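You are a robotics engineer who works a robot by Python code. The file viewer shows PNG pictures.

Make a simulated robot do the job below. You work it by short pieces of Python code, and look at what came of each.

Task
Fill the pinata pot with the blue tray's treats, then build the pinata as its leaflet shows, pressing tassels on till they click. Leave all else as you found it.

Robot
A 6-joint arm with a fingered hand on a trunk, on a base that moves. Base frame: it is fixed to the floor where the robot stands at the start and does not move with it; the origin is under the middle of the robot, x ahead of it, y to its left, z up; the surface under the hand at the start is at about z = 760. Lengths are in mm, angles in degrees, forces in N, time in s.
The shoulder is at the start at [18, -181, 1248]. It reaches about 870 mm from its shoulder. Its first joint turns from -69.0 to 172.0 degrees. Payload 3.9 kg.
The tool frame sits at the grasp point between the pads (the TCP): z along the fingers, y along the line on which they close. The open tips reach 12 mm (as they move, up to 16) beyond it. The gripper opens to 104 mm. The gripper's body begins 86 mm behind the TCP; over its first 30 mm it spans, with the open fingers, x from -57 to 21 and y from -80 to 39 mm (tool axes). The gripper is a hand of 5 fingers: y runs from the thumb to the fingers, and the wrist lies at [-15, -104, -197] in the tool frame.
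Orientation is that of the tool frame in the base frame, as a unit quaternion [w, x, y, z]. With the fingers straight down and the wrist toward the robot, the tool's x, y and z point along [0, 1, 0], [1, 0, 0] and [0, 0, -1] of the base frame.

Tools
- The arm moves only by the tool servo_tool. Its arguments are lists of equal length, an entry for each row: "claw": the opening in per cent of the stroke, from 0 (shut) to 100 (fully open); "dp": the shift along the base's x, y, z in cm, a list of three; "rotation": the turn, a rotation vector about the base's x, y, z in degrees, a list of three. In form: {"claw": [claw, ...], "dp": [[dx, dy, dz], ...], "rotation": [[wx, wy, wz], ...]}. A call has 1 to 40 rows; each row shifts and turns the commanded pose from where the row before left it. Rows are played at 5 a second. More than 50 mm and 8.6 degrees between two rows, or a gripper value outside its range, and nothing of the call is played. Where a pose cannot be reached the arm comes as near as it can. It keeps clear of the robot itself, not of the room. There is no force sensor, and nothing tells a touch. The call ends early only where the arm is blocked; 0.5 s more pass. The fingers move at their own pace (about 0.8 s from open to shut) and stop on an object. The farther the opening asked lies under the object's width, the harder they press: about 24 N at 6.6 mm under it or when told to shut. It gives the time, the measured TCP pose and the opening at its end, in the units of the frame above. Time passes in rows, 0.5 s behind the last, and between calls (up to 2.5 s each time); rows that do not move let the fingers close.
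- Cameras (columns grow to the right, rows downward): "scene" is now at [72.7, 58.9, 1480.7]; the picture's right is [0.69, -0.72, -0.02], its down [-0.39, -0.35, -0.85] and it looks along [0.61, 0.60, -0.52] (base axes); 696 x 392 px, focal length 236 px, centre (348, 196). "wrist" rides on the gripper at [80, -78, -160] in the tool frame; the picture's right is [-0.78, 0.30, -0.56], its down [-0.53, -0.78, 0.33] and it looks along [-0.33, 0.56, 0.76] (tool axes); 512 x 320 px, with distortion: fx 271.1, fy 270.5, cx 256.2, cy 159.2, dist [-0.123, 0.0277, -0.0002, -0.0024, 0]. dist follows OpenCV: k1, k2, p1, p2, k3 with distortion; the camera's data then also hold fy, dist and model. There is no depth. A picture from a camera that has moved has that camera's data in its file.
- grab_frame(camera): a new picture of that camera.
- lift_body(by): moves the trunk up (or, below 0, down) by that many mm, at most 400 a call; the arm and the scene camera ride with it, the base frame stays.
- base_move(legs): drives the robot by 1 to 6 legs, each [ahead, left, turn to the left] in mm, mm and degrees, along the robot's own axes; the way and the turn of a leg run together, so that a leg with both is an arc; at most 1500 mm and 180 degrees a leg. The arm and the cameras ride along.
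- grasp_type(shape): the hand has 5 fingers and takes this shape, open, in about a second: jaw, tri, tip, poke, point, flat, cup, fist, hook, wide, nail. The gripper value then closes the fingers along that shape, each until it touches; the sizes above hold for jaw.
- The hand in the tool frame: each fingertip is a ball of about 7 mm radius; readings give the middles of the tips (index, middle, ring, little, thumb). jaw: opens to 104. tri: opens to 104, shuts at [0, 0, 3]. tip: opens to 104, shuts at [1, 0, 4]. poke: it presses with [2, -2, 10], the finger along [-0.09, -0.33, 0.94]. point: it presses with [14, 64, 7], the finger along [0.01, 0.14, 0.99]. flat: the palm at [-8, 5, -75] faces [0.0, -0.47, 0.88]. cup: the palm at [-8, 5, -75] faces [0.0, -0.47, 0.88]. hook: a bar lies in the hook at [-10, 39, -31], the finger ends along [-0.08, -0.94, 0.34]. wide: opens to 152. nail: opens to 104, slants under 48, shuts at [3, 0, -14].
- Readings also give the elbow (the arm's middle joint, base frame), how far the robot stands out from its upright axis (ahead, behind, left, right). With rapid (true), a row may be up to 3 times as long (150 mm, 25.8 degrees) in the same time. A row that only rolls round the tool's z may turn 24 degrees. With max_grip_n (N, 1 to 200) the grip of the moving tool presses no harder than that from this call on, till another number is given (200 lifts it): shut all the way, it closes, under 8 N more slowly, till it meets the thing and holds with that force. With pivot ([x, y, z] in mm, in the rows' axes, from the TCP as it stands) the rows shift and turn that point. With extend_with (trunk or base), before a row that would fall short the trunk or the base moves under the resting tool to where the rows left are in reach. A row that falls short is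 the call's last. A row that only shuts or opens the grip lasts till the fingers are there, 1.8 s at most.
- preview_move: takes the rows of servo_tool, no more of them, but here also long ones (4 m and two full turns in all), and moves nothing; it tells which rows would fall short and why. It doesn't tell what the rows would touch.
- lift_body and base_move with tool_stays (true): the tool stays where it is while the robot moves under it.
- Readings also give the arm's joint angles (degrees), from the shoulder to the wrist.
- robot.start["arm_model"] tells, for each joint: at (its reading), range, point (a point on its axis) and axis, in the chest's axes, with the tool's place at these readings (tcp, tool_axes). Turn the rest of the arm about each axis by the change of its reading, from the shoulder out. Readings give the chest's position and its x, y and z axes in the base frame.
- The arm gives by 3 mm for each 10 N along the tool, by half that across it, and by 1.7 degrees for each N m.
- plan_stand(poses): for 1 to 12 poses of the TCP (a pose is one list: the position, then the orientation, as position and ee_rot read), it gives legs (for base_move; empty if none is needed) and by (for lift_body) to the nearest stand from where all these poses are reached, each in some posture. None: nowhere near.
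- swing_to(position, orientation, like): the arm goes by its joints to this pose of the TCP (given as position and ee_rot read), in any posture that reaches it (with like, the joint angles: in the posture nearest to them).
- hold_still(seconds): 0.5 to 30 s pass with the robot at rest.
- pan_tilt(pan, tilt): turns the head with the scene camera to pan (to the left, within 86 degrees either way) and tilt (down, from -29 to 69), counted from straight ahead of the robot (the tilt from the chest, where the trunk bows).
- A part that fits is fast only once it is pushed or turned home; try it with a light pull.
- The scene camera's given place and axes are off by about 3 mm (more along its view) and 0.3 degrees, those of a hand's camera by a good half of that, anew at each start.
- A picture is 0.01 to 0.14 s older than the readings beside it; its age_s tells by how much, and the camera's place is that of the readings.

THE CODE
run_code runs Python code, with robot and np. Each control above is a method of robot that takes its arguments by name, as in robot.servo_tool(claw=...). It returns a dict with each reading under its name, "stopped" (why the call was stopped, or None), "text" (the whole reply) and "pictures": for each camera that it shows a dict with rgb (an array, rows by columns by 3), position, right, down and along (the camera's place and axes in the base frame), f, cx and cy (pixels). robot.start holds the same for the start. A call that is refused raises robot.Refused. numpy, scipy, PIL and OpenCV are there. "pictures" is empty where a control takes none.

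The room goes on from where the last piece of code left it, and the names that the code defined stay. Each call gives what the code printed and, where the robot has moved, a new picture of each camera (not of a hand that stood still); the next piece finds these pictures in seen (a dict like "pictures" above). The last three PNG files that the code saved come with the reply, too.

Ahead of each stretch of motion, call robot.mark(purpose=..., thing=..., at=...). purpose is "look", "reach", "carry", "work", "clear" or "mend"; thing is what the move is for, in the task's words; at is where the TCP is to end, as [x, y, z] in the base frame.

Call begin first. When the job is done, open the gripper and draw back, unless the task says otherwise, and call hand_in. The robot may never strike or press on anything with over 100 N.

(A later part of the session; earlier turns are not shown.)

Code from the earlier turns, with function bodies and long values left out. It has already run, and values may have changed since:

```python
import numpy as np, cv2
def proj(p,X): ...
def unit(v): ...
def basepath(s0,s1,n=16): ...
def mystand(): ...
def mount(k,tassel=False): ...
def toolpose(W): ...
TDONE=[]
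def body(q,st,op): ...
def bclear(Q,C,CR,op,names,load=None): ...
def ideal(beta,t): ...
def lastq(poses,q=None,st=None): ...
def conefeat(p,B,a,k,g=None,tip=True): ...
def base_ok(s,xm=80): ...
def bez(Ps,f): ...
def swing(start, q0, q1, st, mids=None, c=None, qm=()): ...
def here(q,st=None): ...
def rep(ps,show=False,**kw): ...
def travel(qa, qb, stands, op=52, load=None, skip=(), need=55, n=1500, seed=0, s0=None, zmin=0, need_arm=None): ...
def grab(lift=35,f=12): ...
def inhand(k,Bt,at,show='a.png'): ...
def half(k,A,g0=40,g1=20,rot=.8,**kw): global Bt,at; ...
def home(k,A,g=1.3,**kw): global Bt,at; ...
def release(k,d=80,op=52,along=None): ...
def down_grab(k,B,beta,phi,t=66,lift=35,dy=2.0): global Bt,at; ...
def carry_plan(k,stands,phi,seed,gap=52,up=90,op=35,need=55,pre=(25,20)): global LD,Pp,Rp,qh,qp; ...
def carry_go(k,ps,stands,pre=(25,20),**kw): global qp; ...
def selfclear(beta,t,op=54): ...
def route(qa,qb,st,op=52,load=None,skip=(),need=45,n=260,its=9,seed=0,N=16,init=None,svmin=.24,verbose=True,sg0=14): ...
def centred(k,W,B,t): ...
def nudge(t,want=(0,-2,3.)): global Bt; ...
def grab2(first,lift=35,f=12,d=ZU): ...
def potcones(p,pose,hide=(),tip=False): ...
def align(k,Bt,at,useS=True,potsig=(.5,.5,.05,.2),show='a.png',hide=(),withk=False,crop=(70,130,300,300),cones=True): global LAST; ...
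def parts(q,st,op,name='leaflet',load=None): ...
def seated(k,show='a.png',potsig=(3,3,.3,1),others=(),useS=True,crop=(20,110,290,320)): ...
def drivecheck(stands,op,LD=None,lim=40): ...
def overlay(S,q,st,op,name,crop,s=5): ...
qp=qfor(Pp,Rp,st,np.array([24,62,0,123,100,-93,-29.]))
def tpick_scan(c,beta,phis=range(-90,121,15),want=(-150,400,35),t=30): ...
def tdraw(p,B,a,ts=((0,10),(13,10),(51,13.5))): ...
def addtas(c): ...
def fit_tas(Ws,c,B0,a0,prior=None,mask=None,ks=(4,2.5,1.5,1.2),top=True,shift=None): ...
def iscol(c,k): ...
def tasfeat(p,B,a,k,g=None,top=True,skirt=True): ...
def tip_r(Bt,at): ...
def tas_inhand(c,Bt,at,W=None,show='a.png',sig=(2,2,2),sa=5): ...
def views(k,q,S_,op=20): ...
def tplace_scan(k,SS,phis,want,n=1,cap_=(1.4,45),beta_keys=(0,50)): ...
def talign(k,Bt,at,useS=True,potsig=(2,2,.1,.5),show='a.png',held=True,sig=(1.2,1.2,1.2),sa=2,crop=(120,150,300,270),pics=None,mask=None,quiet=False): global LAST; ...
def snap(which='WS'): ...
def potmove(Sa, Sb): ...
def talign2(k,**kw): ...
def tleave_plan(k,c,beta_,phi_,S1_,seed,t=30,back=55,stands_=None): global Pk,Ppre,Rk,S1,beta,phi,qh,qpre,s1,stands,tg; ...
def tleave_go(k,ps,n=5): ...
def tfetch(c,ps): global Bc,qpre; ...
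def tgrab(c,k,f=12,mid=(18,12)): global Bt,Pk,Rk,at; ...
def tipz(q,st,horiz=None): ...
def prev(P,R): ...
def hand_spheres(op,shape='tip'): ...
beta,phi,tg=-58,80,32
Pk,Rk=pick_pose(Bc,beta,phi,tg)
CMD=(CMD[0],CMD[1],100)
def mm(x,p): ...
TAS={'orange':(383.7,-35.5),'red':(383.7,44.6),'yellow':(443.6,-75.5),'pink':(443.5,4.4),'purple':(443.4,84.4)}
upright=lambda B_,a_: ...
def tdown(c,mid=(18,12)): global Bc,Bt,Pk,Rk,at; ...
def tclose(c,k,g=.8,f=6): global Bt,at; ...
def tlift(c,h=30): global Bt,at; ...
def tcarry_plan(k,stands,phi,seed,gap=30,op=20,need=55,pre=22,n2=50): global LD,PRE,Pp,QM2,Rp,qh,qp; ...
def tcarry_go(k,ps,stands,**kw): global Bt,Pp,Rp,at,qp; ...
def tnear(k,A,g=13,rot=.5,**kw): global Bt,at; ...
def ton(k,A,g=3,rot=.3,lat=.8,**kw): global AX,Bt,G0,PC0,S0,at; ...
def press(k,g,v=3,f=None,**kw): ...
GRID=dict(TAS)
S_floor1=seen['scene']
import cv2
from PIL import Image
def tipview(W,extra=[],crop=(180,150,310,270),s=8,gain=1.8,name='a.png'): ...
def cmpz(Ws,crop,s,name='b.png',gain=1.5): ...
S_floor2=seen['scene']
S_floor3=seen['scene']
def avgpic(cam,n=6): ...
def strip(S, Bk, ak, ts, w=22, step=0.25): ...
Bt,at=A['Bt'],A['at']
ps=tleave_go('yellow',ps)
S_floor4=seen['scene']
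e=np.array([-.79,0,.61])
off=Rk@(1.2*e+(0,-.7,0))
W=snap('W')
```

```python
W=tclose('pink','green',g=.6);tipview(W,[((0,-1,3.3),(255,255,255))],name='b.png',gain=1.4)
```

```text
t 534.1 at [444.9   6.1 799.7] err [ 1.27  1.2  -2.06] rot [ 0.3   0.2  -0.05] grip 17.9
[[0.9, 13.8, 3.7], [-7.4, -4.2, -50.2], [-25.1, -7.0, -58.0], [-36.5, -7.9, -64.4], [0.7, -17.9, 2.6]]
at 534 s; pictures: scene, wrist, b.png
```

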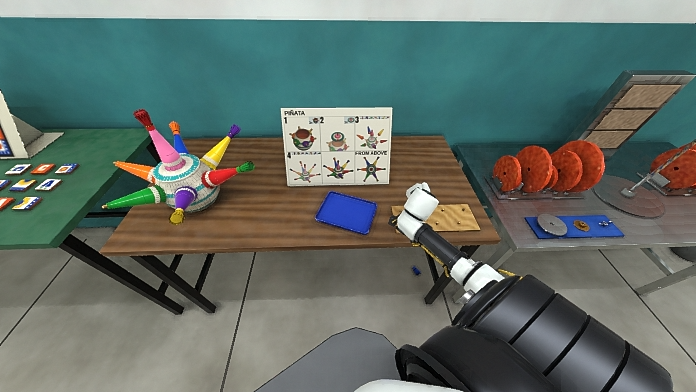

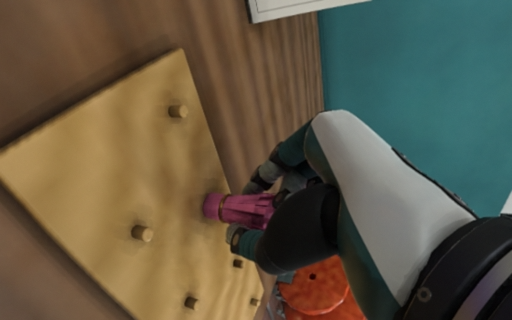

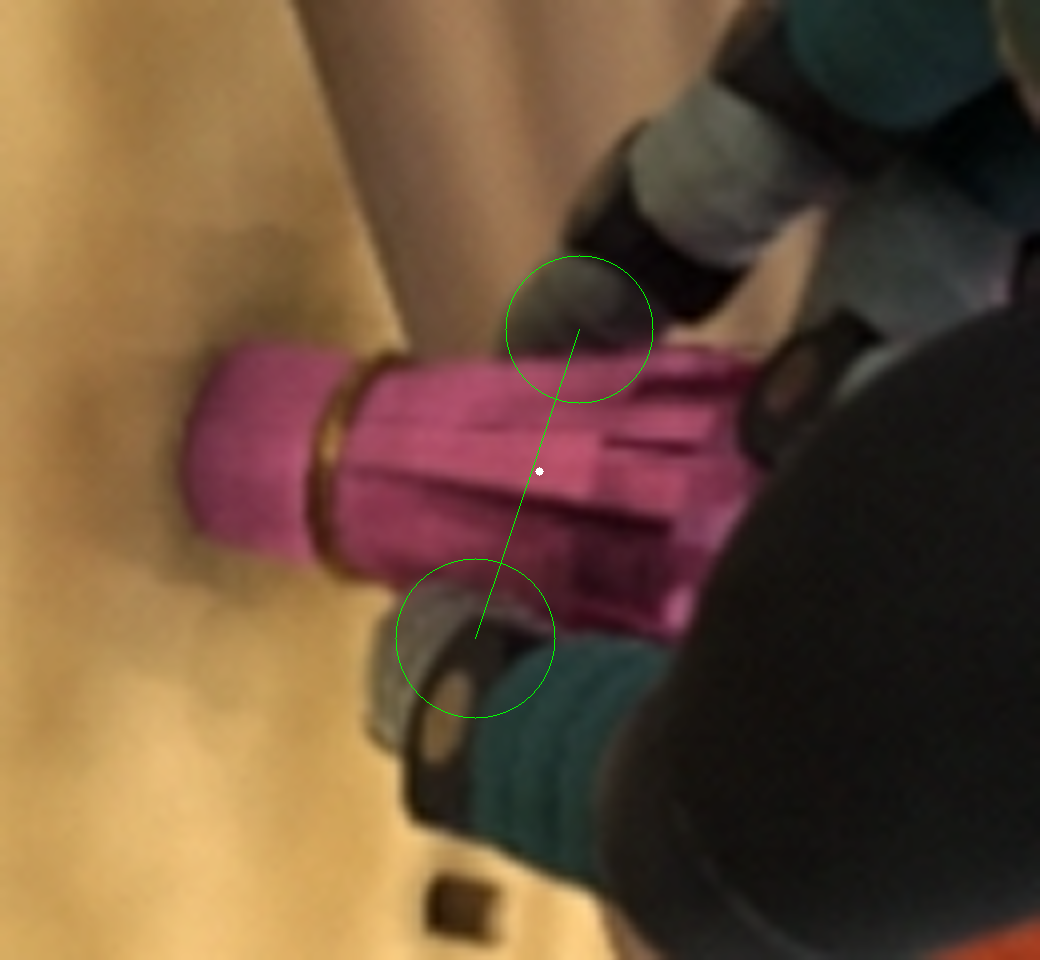

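```python
tlift('pink');print(Bt,at,Bt+tg*at)
SSg=[(x,y,h,0) for x in range(-400,-79,40) for y in range(500,901,50) for h in range(40,101,10) if base_ok((x,y))]
tplace_scan('green',SSg,range(-140,-69,10),(-250,600,60),n=2)
```

```text
t 535.5 at [443.1   7.  831.3] err [-0.53  2.1  -0.46] rot [ 0.3   0.2  -0.05] grip 15.6
[[-0.3, 14.5, 4.1], [-7.7, -2.2, -57.8], [-25.4, -4.9, -65.1], [-36.7, -5.9, -70.0], [0.7, -17.9, 2.6]]
n/med px [(41, 0.27)]
in tool [18.77 -3.09 28.53] [-0.636, -0.004, -0.772] turned 1.7 grasp [-0.31 -3.2   5.37] sd [0.52 0.63 0.49 0.99 0.91] tips t,r (array([30.9, 83.5, 31.6]), array([10.7, 27.5,  7.9]))
[18.77 -3.09 28.53] [-0.64 -0.   -0.77] [-2.21 -3.21  3.06]
-140 (0.97, 1.57, 93, 'table', (-320, 750, 60, 0), [29, 8, 43, -111, -68, 29]) free [10, 26] between 108 scene-axis 47 dist 819
-140 (0.96, 1.48, 93, 'table', (-240, 700, 70, 0), [22, 7, 53, -106, -76, 21]) free [12, 30] between 111 scene-axis 51 dist 778
-130 (0.98, 1.41, 111, 'table', (-320, 700, 60, 0), [33, 6, 39, -111, -61, 21]) free [9, 27] between 97 scene-axis 50 dist 833
-130 (0.97, 1.59, 111, 'table', (-280, 650, 70, 0), [30, 8, 42, -104, -68, 17]) free [10, 29] between 98 scene-axis 54 dist 822
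-120 (0.98, 1.4, 114, 'pegs', (-320, 700, 60, 0), [27, 6, 51, -103, -52, 6]) free [7, 25] between 87 scene-axis 50 dist 833
-120 (0.97, 1.47, 114, 'pegs', (-280, 600, 70, 0), [36, 6, 37, -102, -62, 9]) free [10, 30] between 87 scene-axis 57 dist 840
-110 (0.97, 1.44, 114, 'pegs', (-280, 600, 70, 0), [31, 6, 49, -92, -55, -8]) free [8, 29] between 77 scene-axis 57 dist 840
-110 (0.97, 1.55, 114, 'pegs', (-360, 700, 60, 0), [28, 10, 52, -92, -43, -7]) free [5, 24] between 75 scene-axis 49 dist 862
-100 (0.97, 1.4, 114, 'pegs', (-280, 600, 70, 0), [28, 6, 58, -80, -51, -27]) free [8, 28] between 67 scene-axis 57 dist 840
-100 (0.97, 1.47, 114, 'pegs', (-360, 700, 60, 0), [26, 10, 60, -76, -39, -29]) free [4, 23] between 65 scene-axis 49 dist 862
-90 (0.97, 1.51, 114, 'pegs', (-360, 700, 60, 0), [25, 9, 67, -58, -40, -53]) free [4, 23] between 55 scene-axis 49 dist 862
-90 (0.97, 1.5, 114, 'pegs', (-280, 650, 70, 0), [17, 9, 77, -60, -52, -50]) free [6, 26] between 58 scene-axis 54 dist 822
-80 (0.97, 1.56, 114, 'pegs', (-360, 700, 60, 0), [25, 9, 73, -41, -46, -74]) free [4, 23] between 45 scene-axis 49 dist 862
-80 (0.97, 1.5, 114, 'pegs', (-280, 650, 70, 0), [17, 9, 83, -46, -57, -68]) free [6, 26] between 48 scene-axis 54 dist 822
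-70 (0.97, 1.61, 114, 'pegs', (-360, 700, 60, 0), [26, 10, 78, -28, -54, -91]) free [5, 22] between 35 scene-axis 49 dist 862
-70 (0.97, 1.62, 114, 'pegs', (-400, 650, 60, 0), [39, 9, 56, -32, -46, -87]) free [6, 25] between 32 scene-axis 52 dist 907
at 536 s; pictures: scene, wrist, a.png
```

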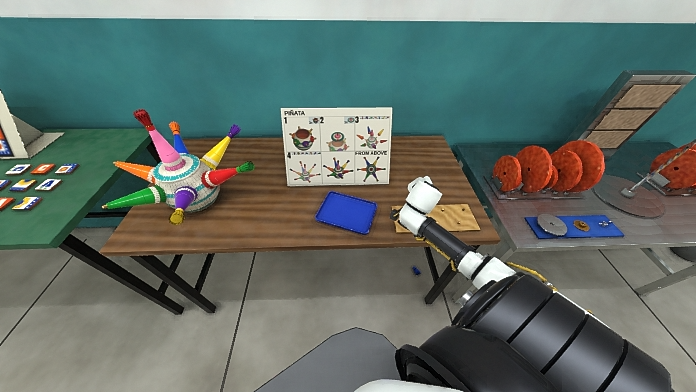

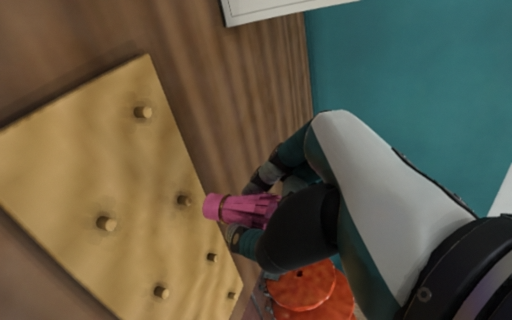

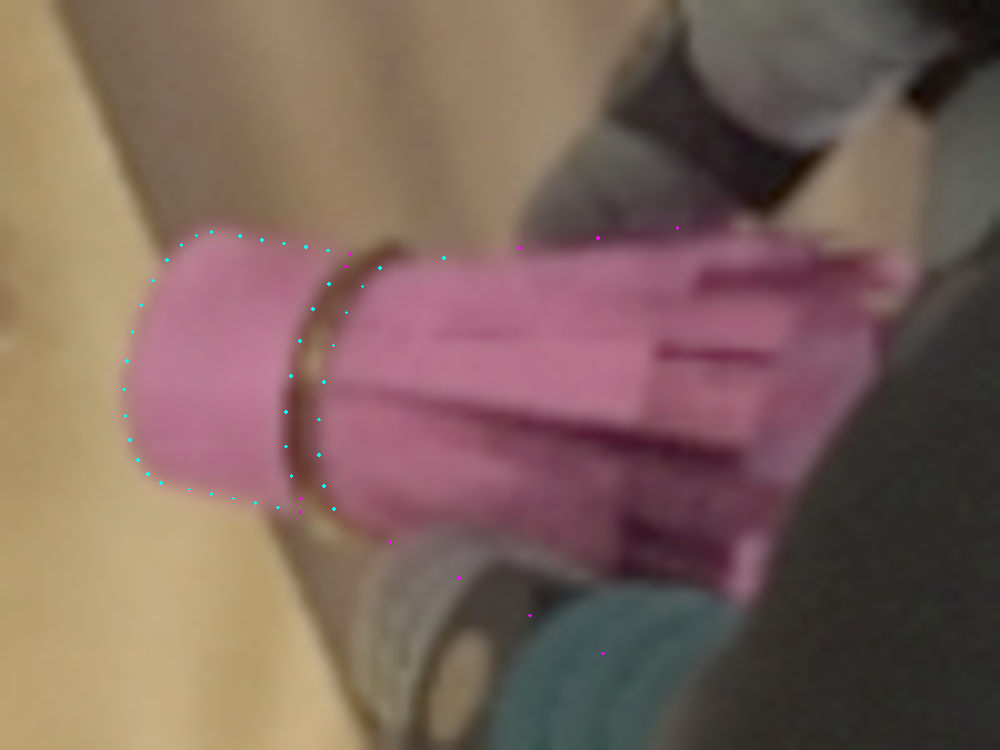

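```python
phi=-110;stands=[(-255,640,72,0)]
p=np.array(basepath(mystand(),stands[0]));print(p[::max(1,len(p)//6)].round(),all(base_ok(s,85) for s in p))
ps=tcarry_plan('green',stands,phi,[20,8,65,-88,-55,-10],need=65,n2=60)
```

```text
[[-189.  321.   31.    2.]
 [-184.  365.   36.    2.]
 [-184.  409.   42.    1.]
 [-187.  454.   47.    1.]
 [-195.  497.   53.    1.]
 [-207.  540.   58.    1.]
 [-224.  581.   64.    0.]
 [-244.  621.   69.    0.]] True
qp [ 21.   4.  66. -88. -59. -18.] [0.55] [ 318.6  1015.88  948.07]
travel [ -1.  22. 114. -55. -63.  10.] cost 735 clear 66 sv 0.57 here [ 423.  133. 1041.] there [ 328.  902. 1039.]
drive {'c_red': (67, 'load'), 'c_purple': (66, 'hand')} maxx -183 legs 719 tcp end [ 328.39  902.41 1039.09]
route cost 353 len 353 sv 0.43 clear [ 74.  85.  96. 107. 118. 129. 140. 151. 163. 174. 186. 191. 194. 198. 202. 207.]
rows 9 ikerr 0.0001 margin 30 maxdq 11 qend [ -1.  22. 114. -55. -63.  10.] clear {'table': (44, 0, 'load')}
  sv min 0.44 j2 min 22
route cost 351 len 351 sv 0.55 clear [105. 102.  99.  97.  96.  95.  93.  91.  88.  83.  77.  69.  59.  46.  32.  20.]
rows 11 ikerr 0.0001 margin 24 maxdq 7 qend [ 21.   4.  66. -88. -59. -18.] clear {'c_green': (20, 10, 'load')}
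  sv min 0.55 j2 min 4
[[ 325  908 1037    1   20  112  -58  -62    8]
 [ 319  915 1035    3   16  110  -62  -61    5]
 [ 312  924 1033    5   12  106  -67  -61    1]
 [ 306  934 1029    8    9  102  -72  -61   -4]
 [ 302  947 1023   10    6   97  -76  -61   -8]
 [ 300  962 1014   13    5   91  -80  -61  -11]
 [ 301  978 1001   15    4   85  -83  -61  -14]
 [ 306  995  983   17    4   78  -85  -60  -16]
 [ 312 1007  966   19    4   72  -87  -59  -17]
 [ 317 1013  953   20    4   68  -87  -59  -17]
 [ 319 1016  948   21    4   66  -88  -59  -18]]
at 536 s; pictures: none, as the robot has not moved
```

```python
phi=-110;stands=[(-285,660,70,0)]
ps=tcarry_plan('green',stands,phi,[20,8,65,-88,-55,-10],need=65,n2=60)
assert qp[1]>6
A=tcarry_go('green',ps,stands)
```

```text
qp [ 21.   7.  66. -86. -56. -17.] [0.52] [ 318.6  1015.88  948.07]
travel [ -4.  42. 122. -22. -75.   4.] cost 703 clear 69 sv 0.34 here [ 430.  100. 1034.] there [ 334.  881. 1032.]
drive {'c_red': (69, 'load'), 'c_purple': (71, 'hand')} maxx -188 legs 733 tcp end [ 333.66  881.2  1032.08]
route cost 285 len 285 sv 0.34 clear [ 74.  88. 101. 113. 125. 136. 147. 157. 167. 176. 186. 196. 206. 217. 228. 240.]
rows 8 ikerr 0.0002 margin 22 maxdq 6 qend [ -4.  42. 122. -22. -75.   4.] clear {'table': (44, 0, 'load')}
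  sv min 0.34 j2 min 42
route cost 387 len 387 sv 0.34 clear [113. 109. 105. 103. 102. 100.  98.  95.  91.  86.  79.  70.  60.  48.  34.  20.]
rows 11 ikerr 0.0002 margin 23 maxdq 10 qend [ 21.   7.  66. -86. -56. -17.] clear {'c_green': (20, 10, 'load')}
  sv min 0.38 j2 min 6
[[ 331  885 1028   -4   39  121  -25  -73    2]
 [ 326  891 1023   -3   33  119  -32  -70   -2]
 [ 321  898 1021    0   25  115  -41  -67   -8]
 [ 316  908 1020    4   19  110  -51  -65  -13]
 [ 311  923 1018    8   13  103  -59  -64  -16]
 [ 307  943 1014   12   10   96  -67  -63  -19]
 [ 305  966 1005   15    7   88  -74  -61  -20]
 [ 307  990  989   18    6   79  -80  -59  -20]
 [ 312 1005  970   20    6   72  -83  -58  -19]
 [ 317 1013  954   20    6   68  -85  -56  -18]
 [ 319 1016  948   21    7   66  -86  -56  -17]]
t 537.6 at [ 428.1  100.3 1034.4] err [ 0.01 -0.61 -0.28] rot [ 0.11 -0.08 -0.3 ] grip 15.6
drive clear {'c_red': 73, 'c_purple': 75, 'pot': 119, 'pegs': 116, 'c_green': 119}
base [-284.1, 660.8, 70.3] tcp [329.1, 882.3, 1034.4] t 540.4 grip 15.5
n/med px [(32, 0.25)]
in tool [18.71 -2.25 28.83] [-0.628, -0.039, -0.777] turned 2.1 grasp [-0.12 -3.43  5.51] sd [0.84 0.26 0.25 0.91 1.27] tips t,r (array([30.5, 83.9, 32.3]), array([11. , 27.1,  7.6]))
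route cost 381 len 381 sv 0.34 clear [118. 112. 108. 104. 102.  99.  96.  92.  88.  82.  75.  66.  56.  44.  32.  20.]
rows 10 ikerr 0.0002 margin 23 maxdq 10 qend [ 22.   6.  64. -85. -57. -19.] clear {'c_green': (20, 9, 'load')}
  sv min 0.38 j2 min 6
t 543.4 at [ 319.7 1017.3  947.8] err [ 1.03  1.07 -0.26] rot [-0.17 -0.02 -0.06] grip 18.2
n/med px [(270, 0.2), (434, 0.18)]
cone out 2.5 gap 31.3 lat [ 0.12  1.1  -1.2 ] |1.6| (along view -0.3, across 1.6) tilt 0.9 pot [533.24 857.95   0.03  24.29] in tool [18.9  -2.58 28.42] [-0.632, -0.042, -0.774]
at 543 s; pictures: scene, wrist, a.png
```

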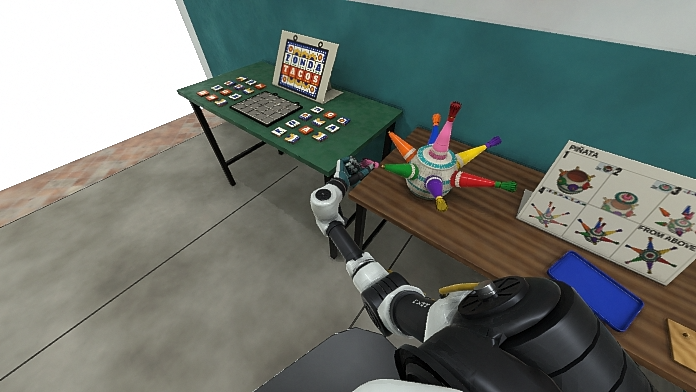

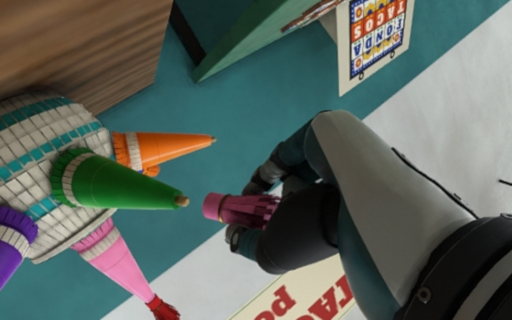

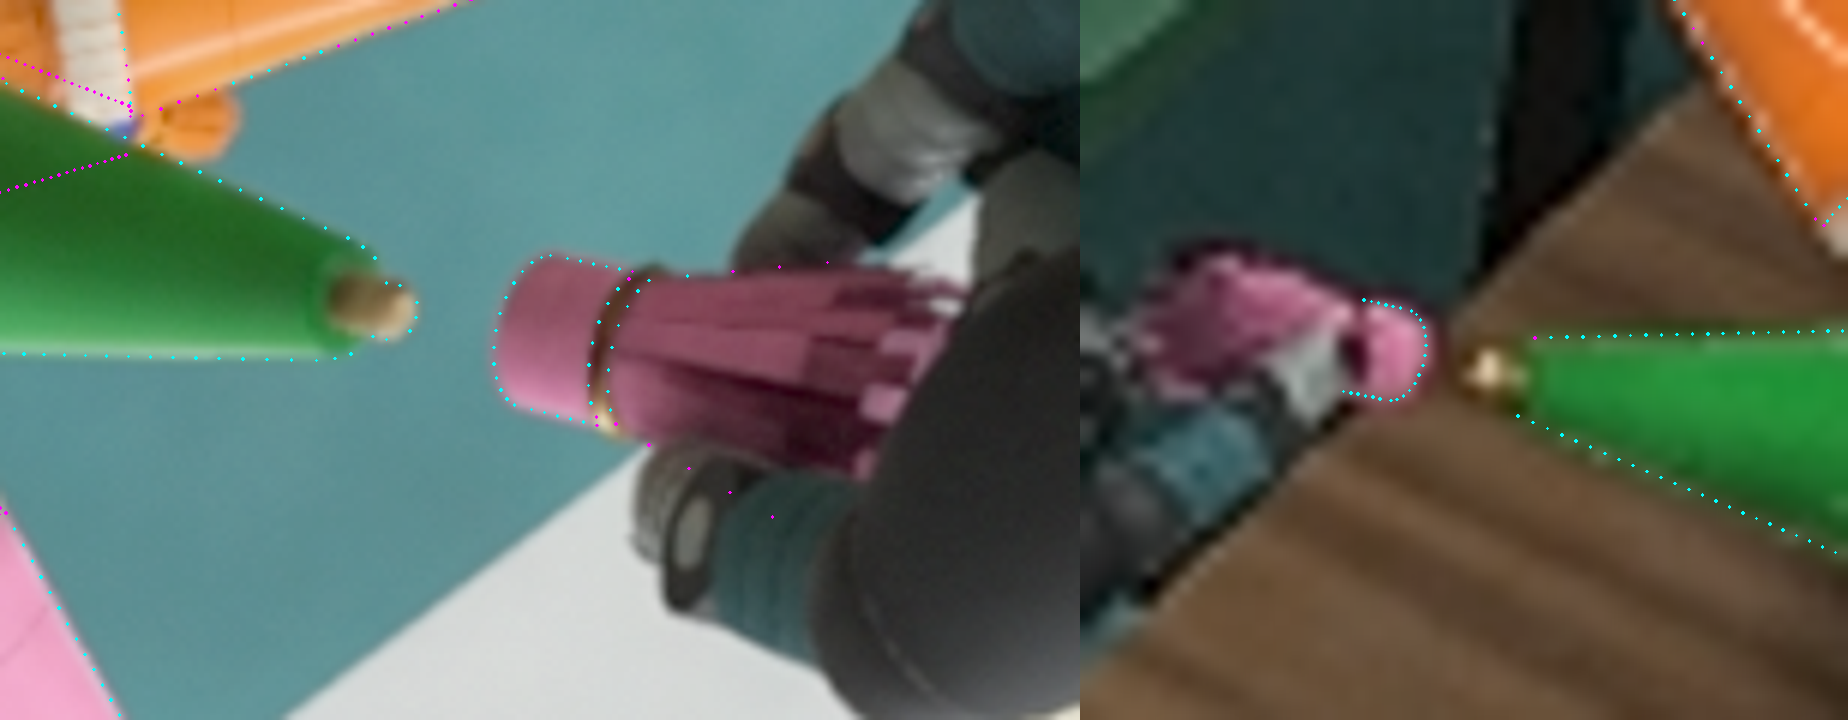

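```python
A=tnear('green',A)
```

```text
t 544.4 at [ 333.2 1004.3  940.4] err [ 1.19 -1.09 -1.04] rot [-0.22  0.16 -0.17] grip 18.2
n/med px [(274, 0.2), (435, 0.18)]
cone out 2.5 gap 12.4 lat [-1.17 -1.16 -0.59] |1.7| (along view -1.6, across -0.7) tilt 0.4 pot [534.12 857.97   0.04  24.31] in tool [18.85 -2.44 28.64] [-0.632, -0.045, -0.773]
at 544 s; pictures: scene, wrist, a.png
```

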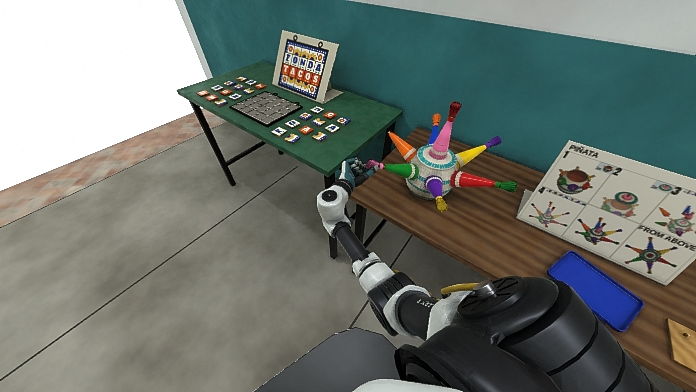

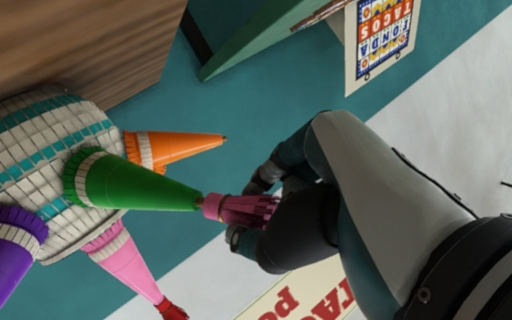

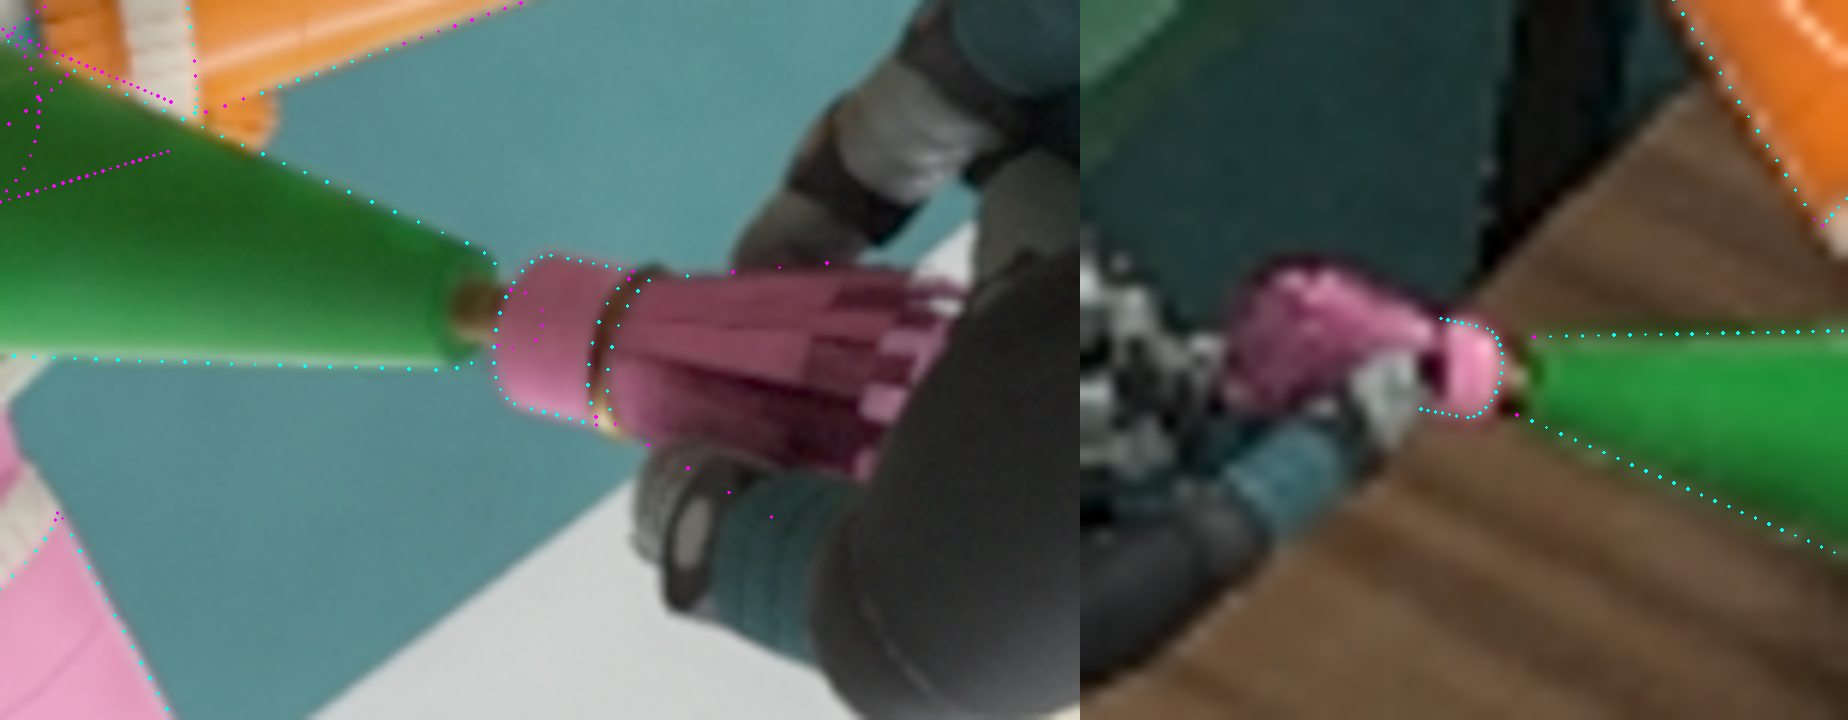

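```python
A=ton('green',A,lat=.7)
```

```text
t 545.4 at [ 341.6 1000.5  937.6] err [ 1.83 -0.69 -0.28] rot [-0.13  0.25 -0.13] grip 18.2
n/med px [(276, 0.21), (434, 0.19)]
cone out 2.5 gap 1.9 lat [-0.09 -0.09 -0.05] |0.1| (along view -0.1, across -0.0) tilt 0.2 pot [533.89 858.66   0.    24.33] in tool [18.74 -2.25 29.09] [-0.63, -0.041, -0.776]
[-0.3, 14.5, 4.1] [0.9, -19.4, 2.3]
at 545 s; pictures: scene, wrist, a.png
```

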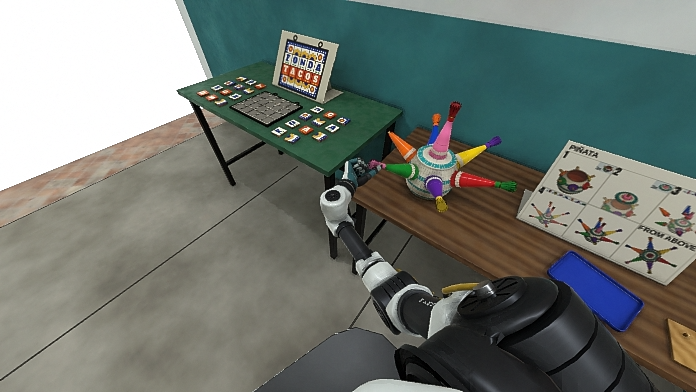

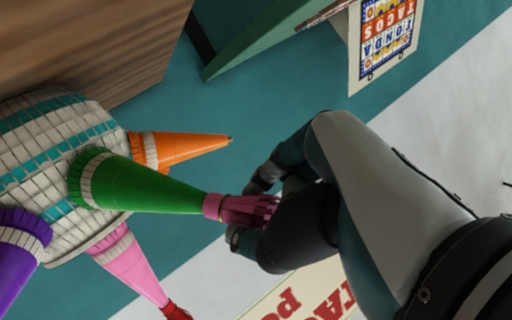

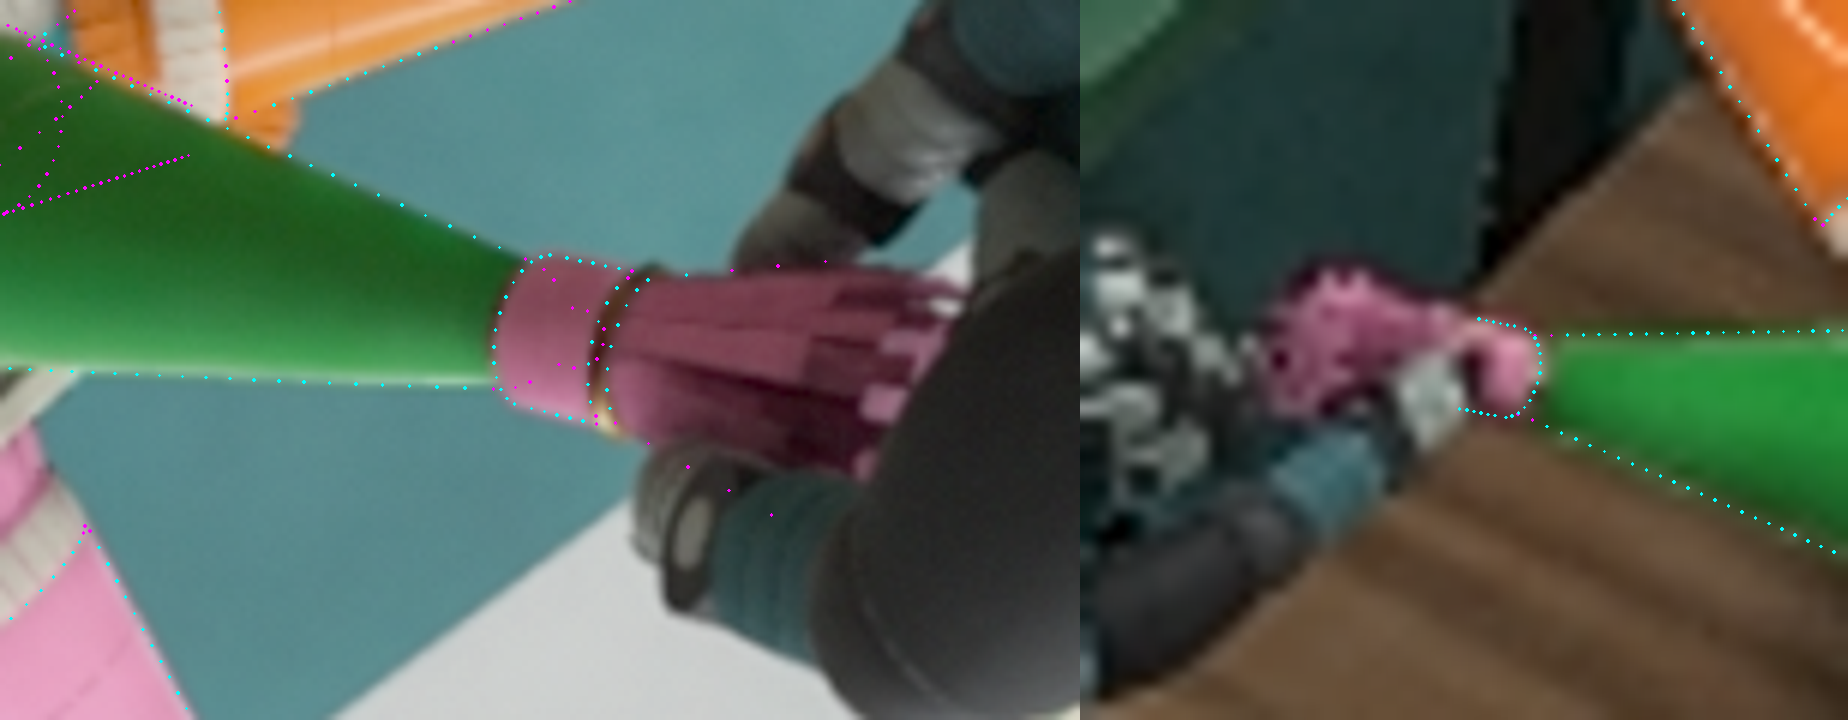

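```python
Bt,at=A['Bt'],unit(A['at']+at);W_0=A['W']
A=press('green',-4.0,f=11);W_a=A['W']
```

```text
t 546.4 at [ 344.7 1000.   935.9] err [-0.22  2.54  0.93] rot [0.05 0.09 0.15] grip 18.1
n/med px [(268, 0.19), (439, 0.2)]
cone out 2.5 gap 0.0 lat [-0.13  0.13 -0.39] |0.4| (along view -0.3, across 0.3) tilt 0.8 pot [534.22 857.54   0.02  24.32] in tool [18.17 -2.83 27.42] [-0.641, -0.029, -0.767]
commanded -4.0 held back 1.9 [[-0.3, 14.5, 4.1], [-7.7, -2.2, -57.8]] [-0.6, -18.0, 2.8] cone end in tool [17.89 -3.01 27.69]
at 546 s; pictures: scene, wrist, a.png
```

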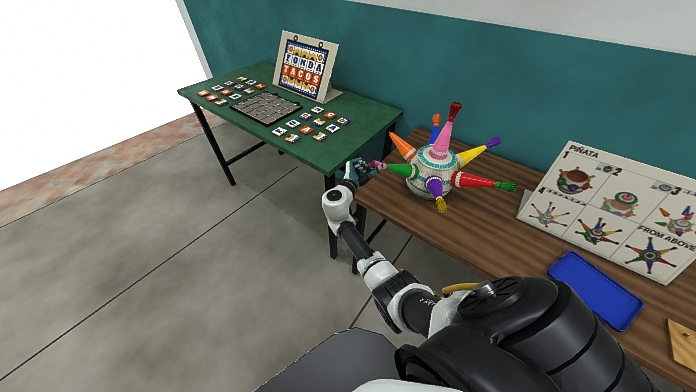

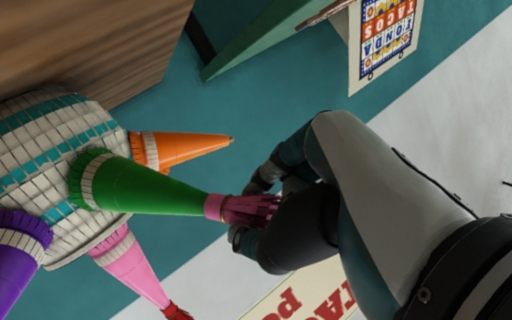

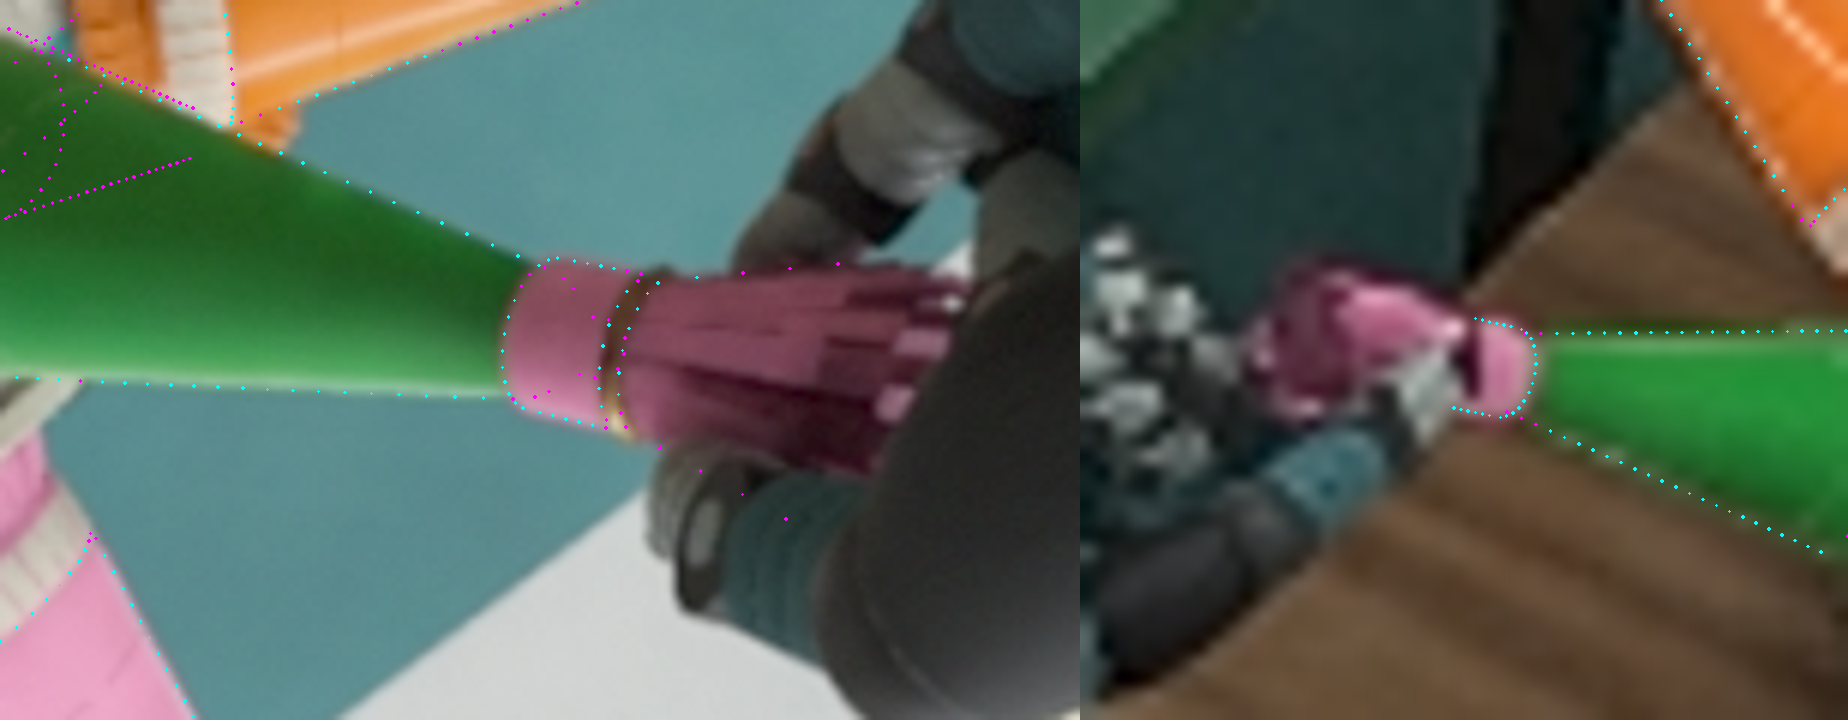

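```python
Bt,at=A['Bt'],A['at']
A=press('green',4.5,slide=6);cmpz([W_a,A['W']],(40,125,260,230),7,gain=1.4)
```

```text
t 547.4 at [ 339.5 1001.6  938.3] err [ 0.84 -0.39 -0.21] rot [-0.16  0.17 -0.13] grip 18.0
n/med px [(273, 0.18), (438, 0.2)]
cone out 5.5 gap 0.1 lat [-0.16  0.1  -0.41] |0.4| (along view -0.3, across 0.3) tilt 1.4 pot [533.44 858.59   0.04  24.32] in tool [19.11 -2.29 28.06] [-0.646, -0.023, -0.763]
commanded 4.5 held back -0.9 [[-0.3, 14.5, 4.1], [-7.7, -2.2, -57.8]] [0.5, -17.0, 3.5] cone end in tool [18.87 -2.44 28.44]
at 547 s; pictures: scene, wrist, a.png, b.png
```

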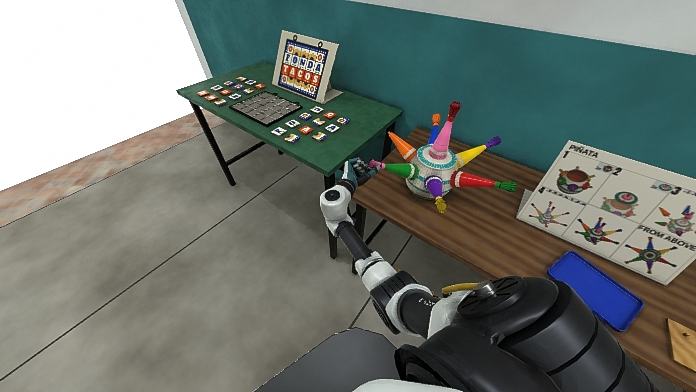

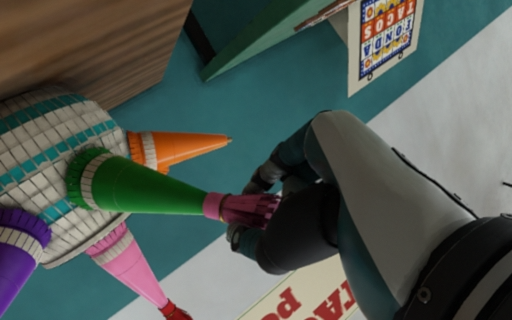

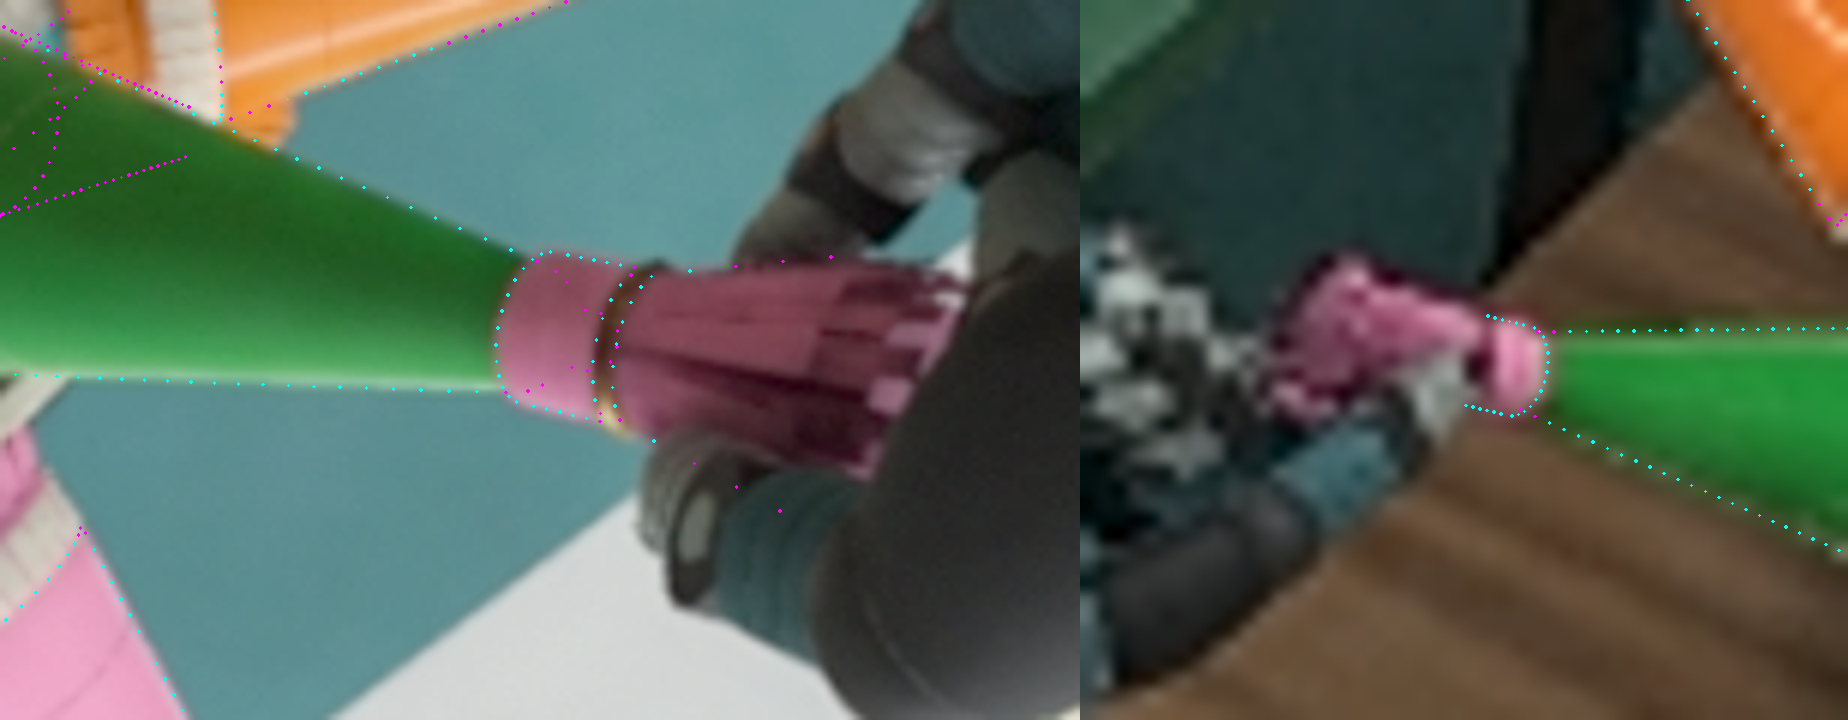

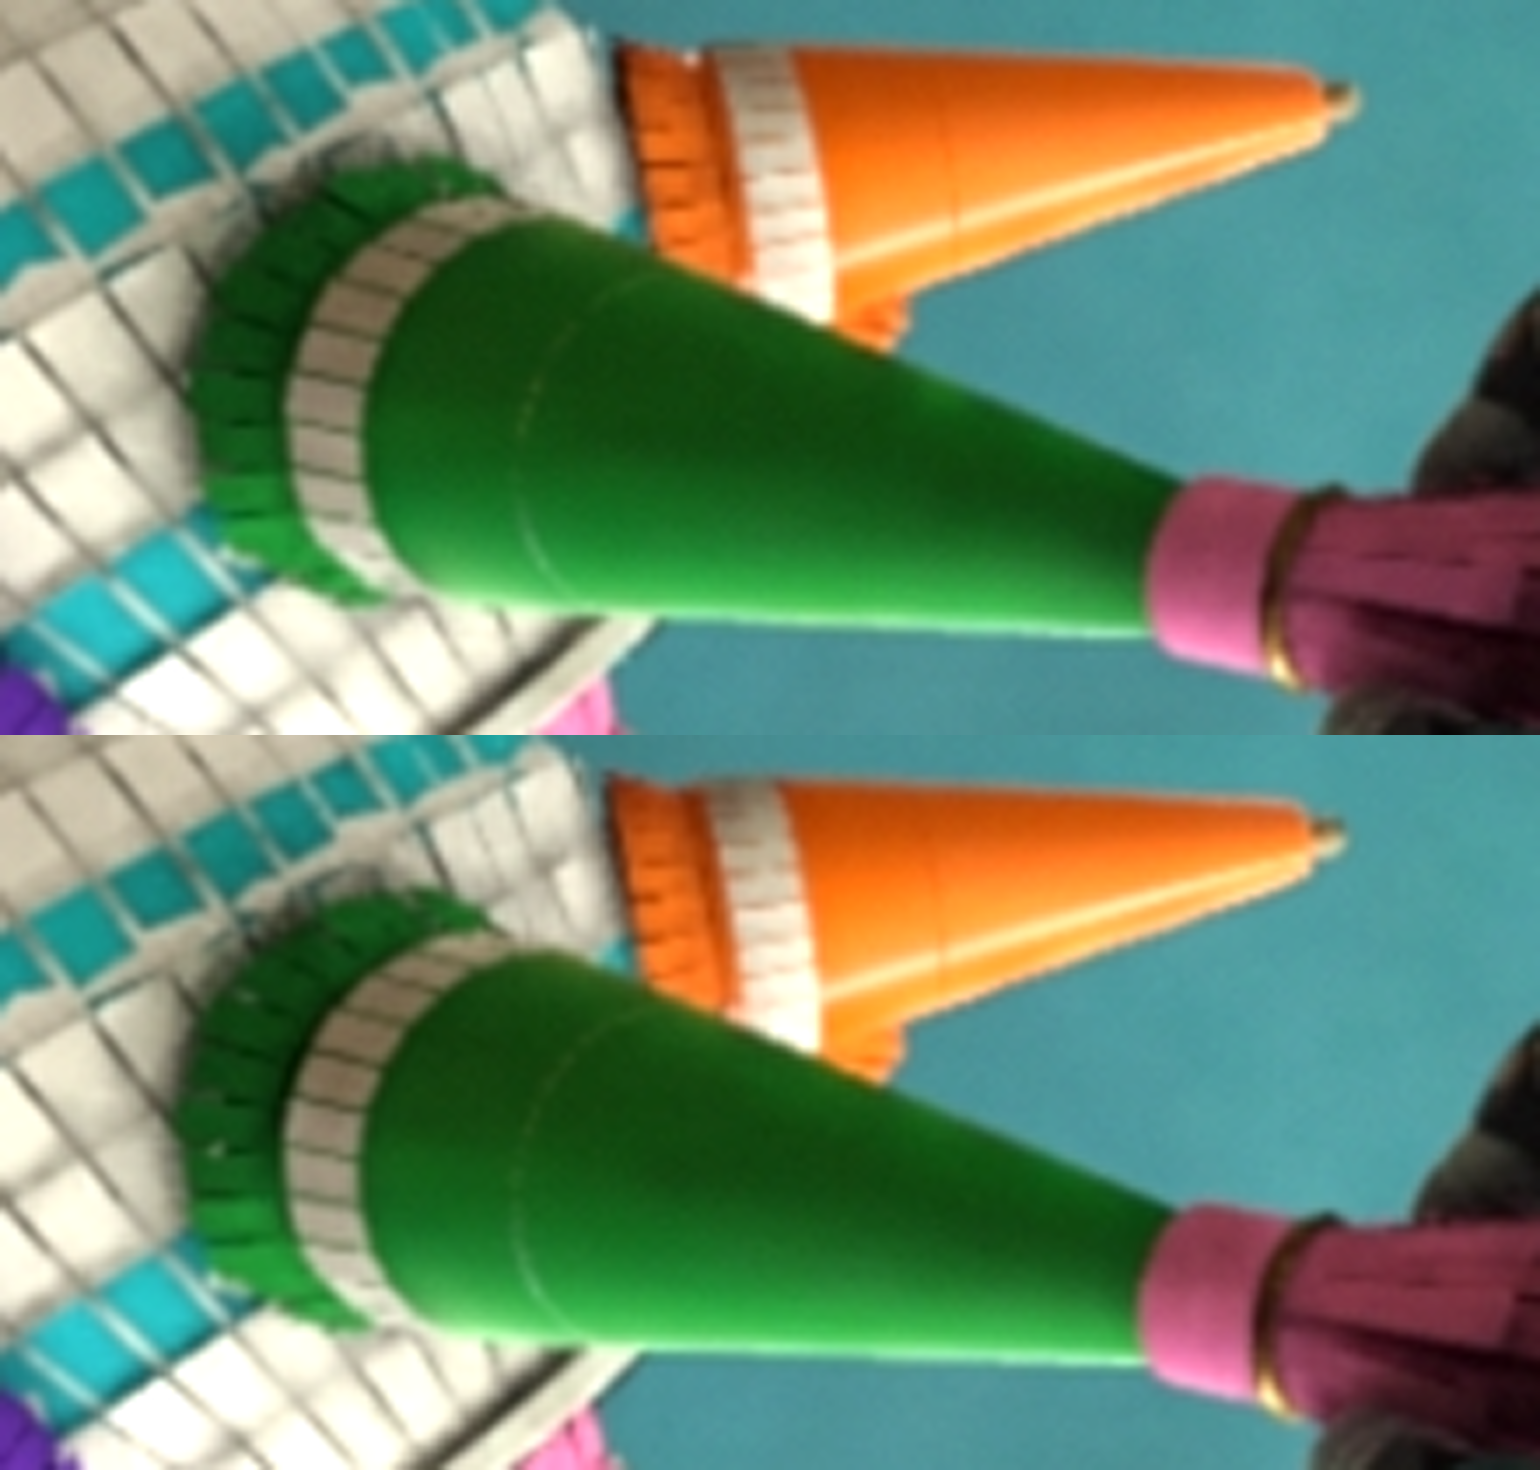

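```python
A=press('green',-2.0,slide=6)
TDONE.append('green');mount('green',True)
import time;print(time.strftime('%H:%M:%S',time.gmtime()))
ims=[]
for S in (S_floor1,S_floor2,S_floor3,S_floor4):
    u,v=proj(S,np.array([552,-177,12.]));u=int(u);v=int(v)
    ims.append(cv2.resize(np.clip(S['rgb'][v-70:v+50,u-40:u+80].astype(float)*1.5,0,255).astype(np.uint8),None,fx=7,fy=7,interpolation=cv2.INTER_CUBIC));print(S['position'],u,v)
Image.fromarray(np.vstack([np.hstack(ims[:2]),np.hstack(ims[2:])])).save('b.png')
```

```text
t 548.1 at [342.2 999.3 936.7] err [-1.25  0.77  0.9 ] rot [-0.09  0.17 -0.05] grip 18.0
n/med px [(270, 0.2), (428, 0.19)]
cone out 2.5 gap 0.2 lat [-0.43 -0.02 -0.73] |0.8| (along view -0.8, across 0.4) tilt 1.1 pot [533.06 858.34   0.03  24.31] in tool [18.97 -2.28 27.88] [-0.646, -0.034, -0.762]
commanded -2.0 held back 1.7 [[-0.3, 14.5, 4.1], [-7.7, -2.2, -57.8]] [0.5, -17.0, 3.5] cone end in tool [18.44 -2.31 28.56]
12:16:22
[ -97.2  205.4 1458.6] 379 263
[-149.9  320.9 1458.6] 398 255
[ -90.5  332.2 1458.6] 402 262
[ 149.2  583.2 1458.5] 527 398
Traceback (most recent call last):
  File "code304", line 8, in <module>
    Image.fromarray(np.vstack([np.hstack(ims[:2]),np.hstack(ims[2:])])).save('b.png')
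                                                  ~~~~~~~~~^^^^^^^^^
ValueError: all the input array dimensions except for the concatenation axis must match exactly, but along dimension 0, the array at index 0 has size 840 and the array at index 1 has size 448
at 548 s; pictures: scene, wrist, a.png
```

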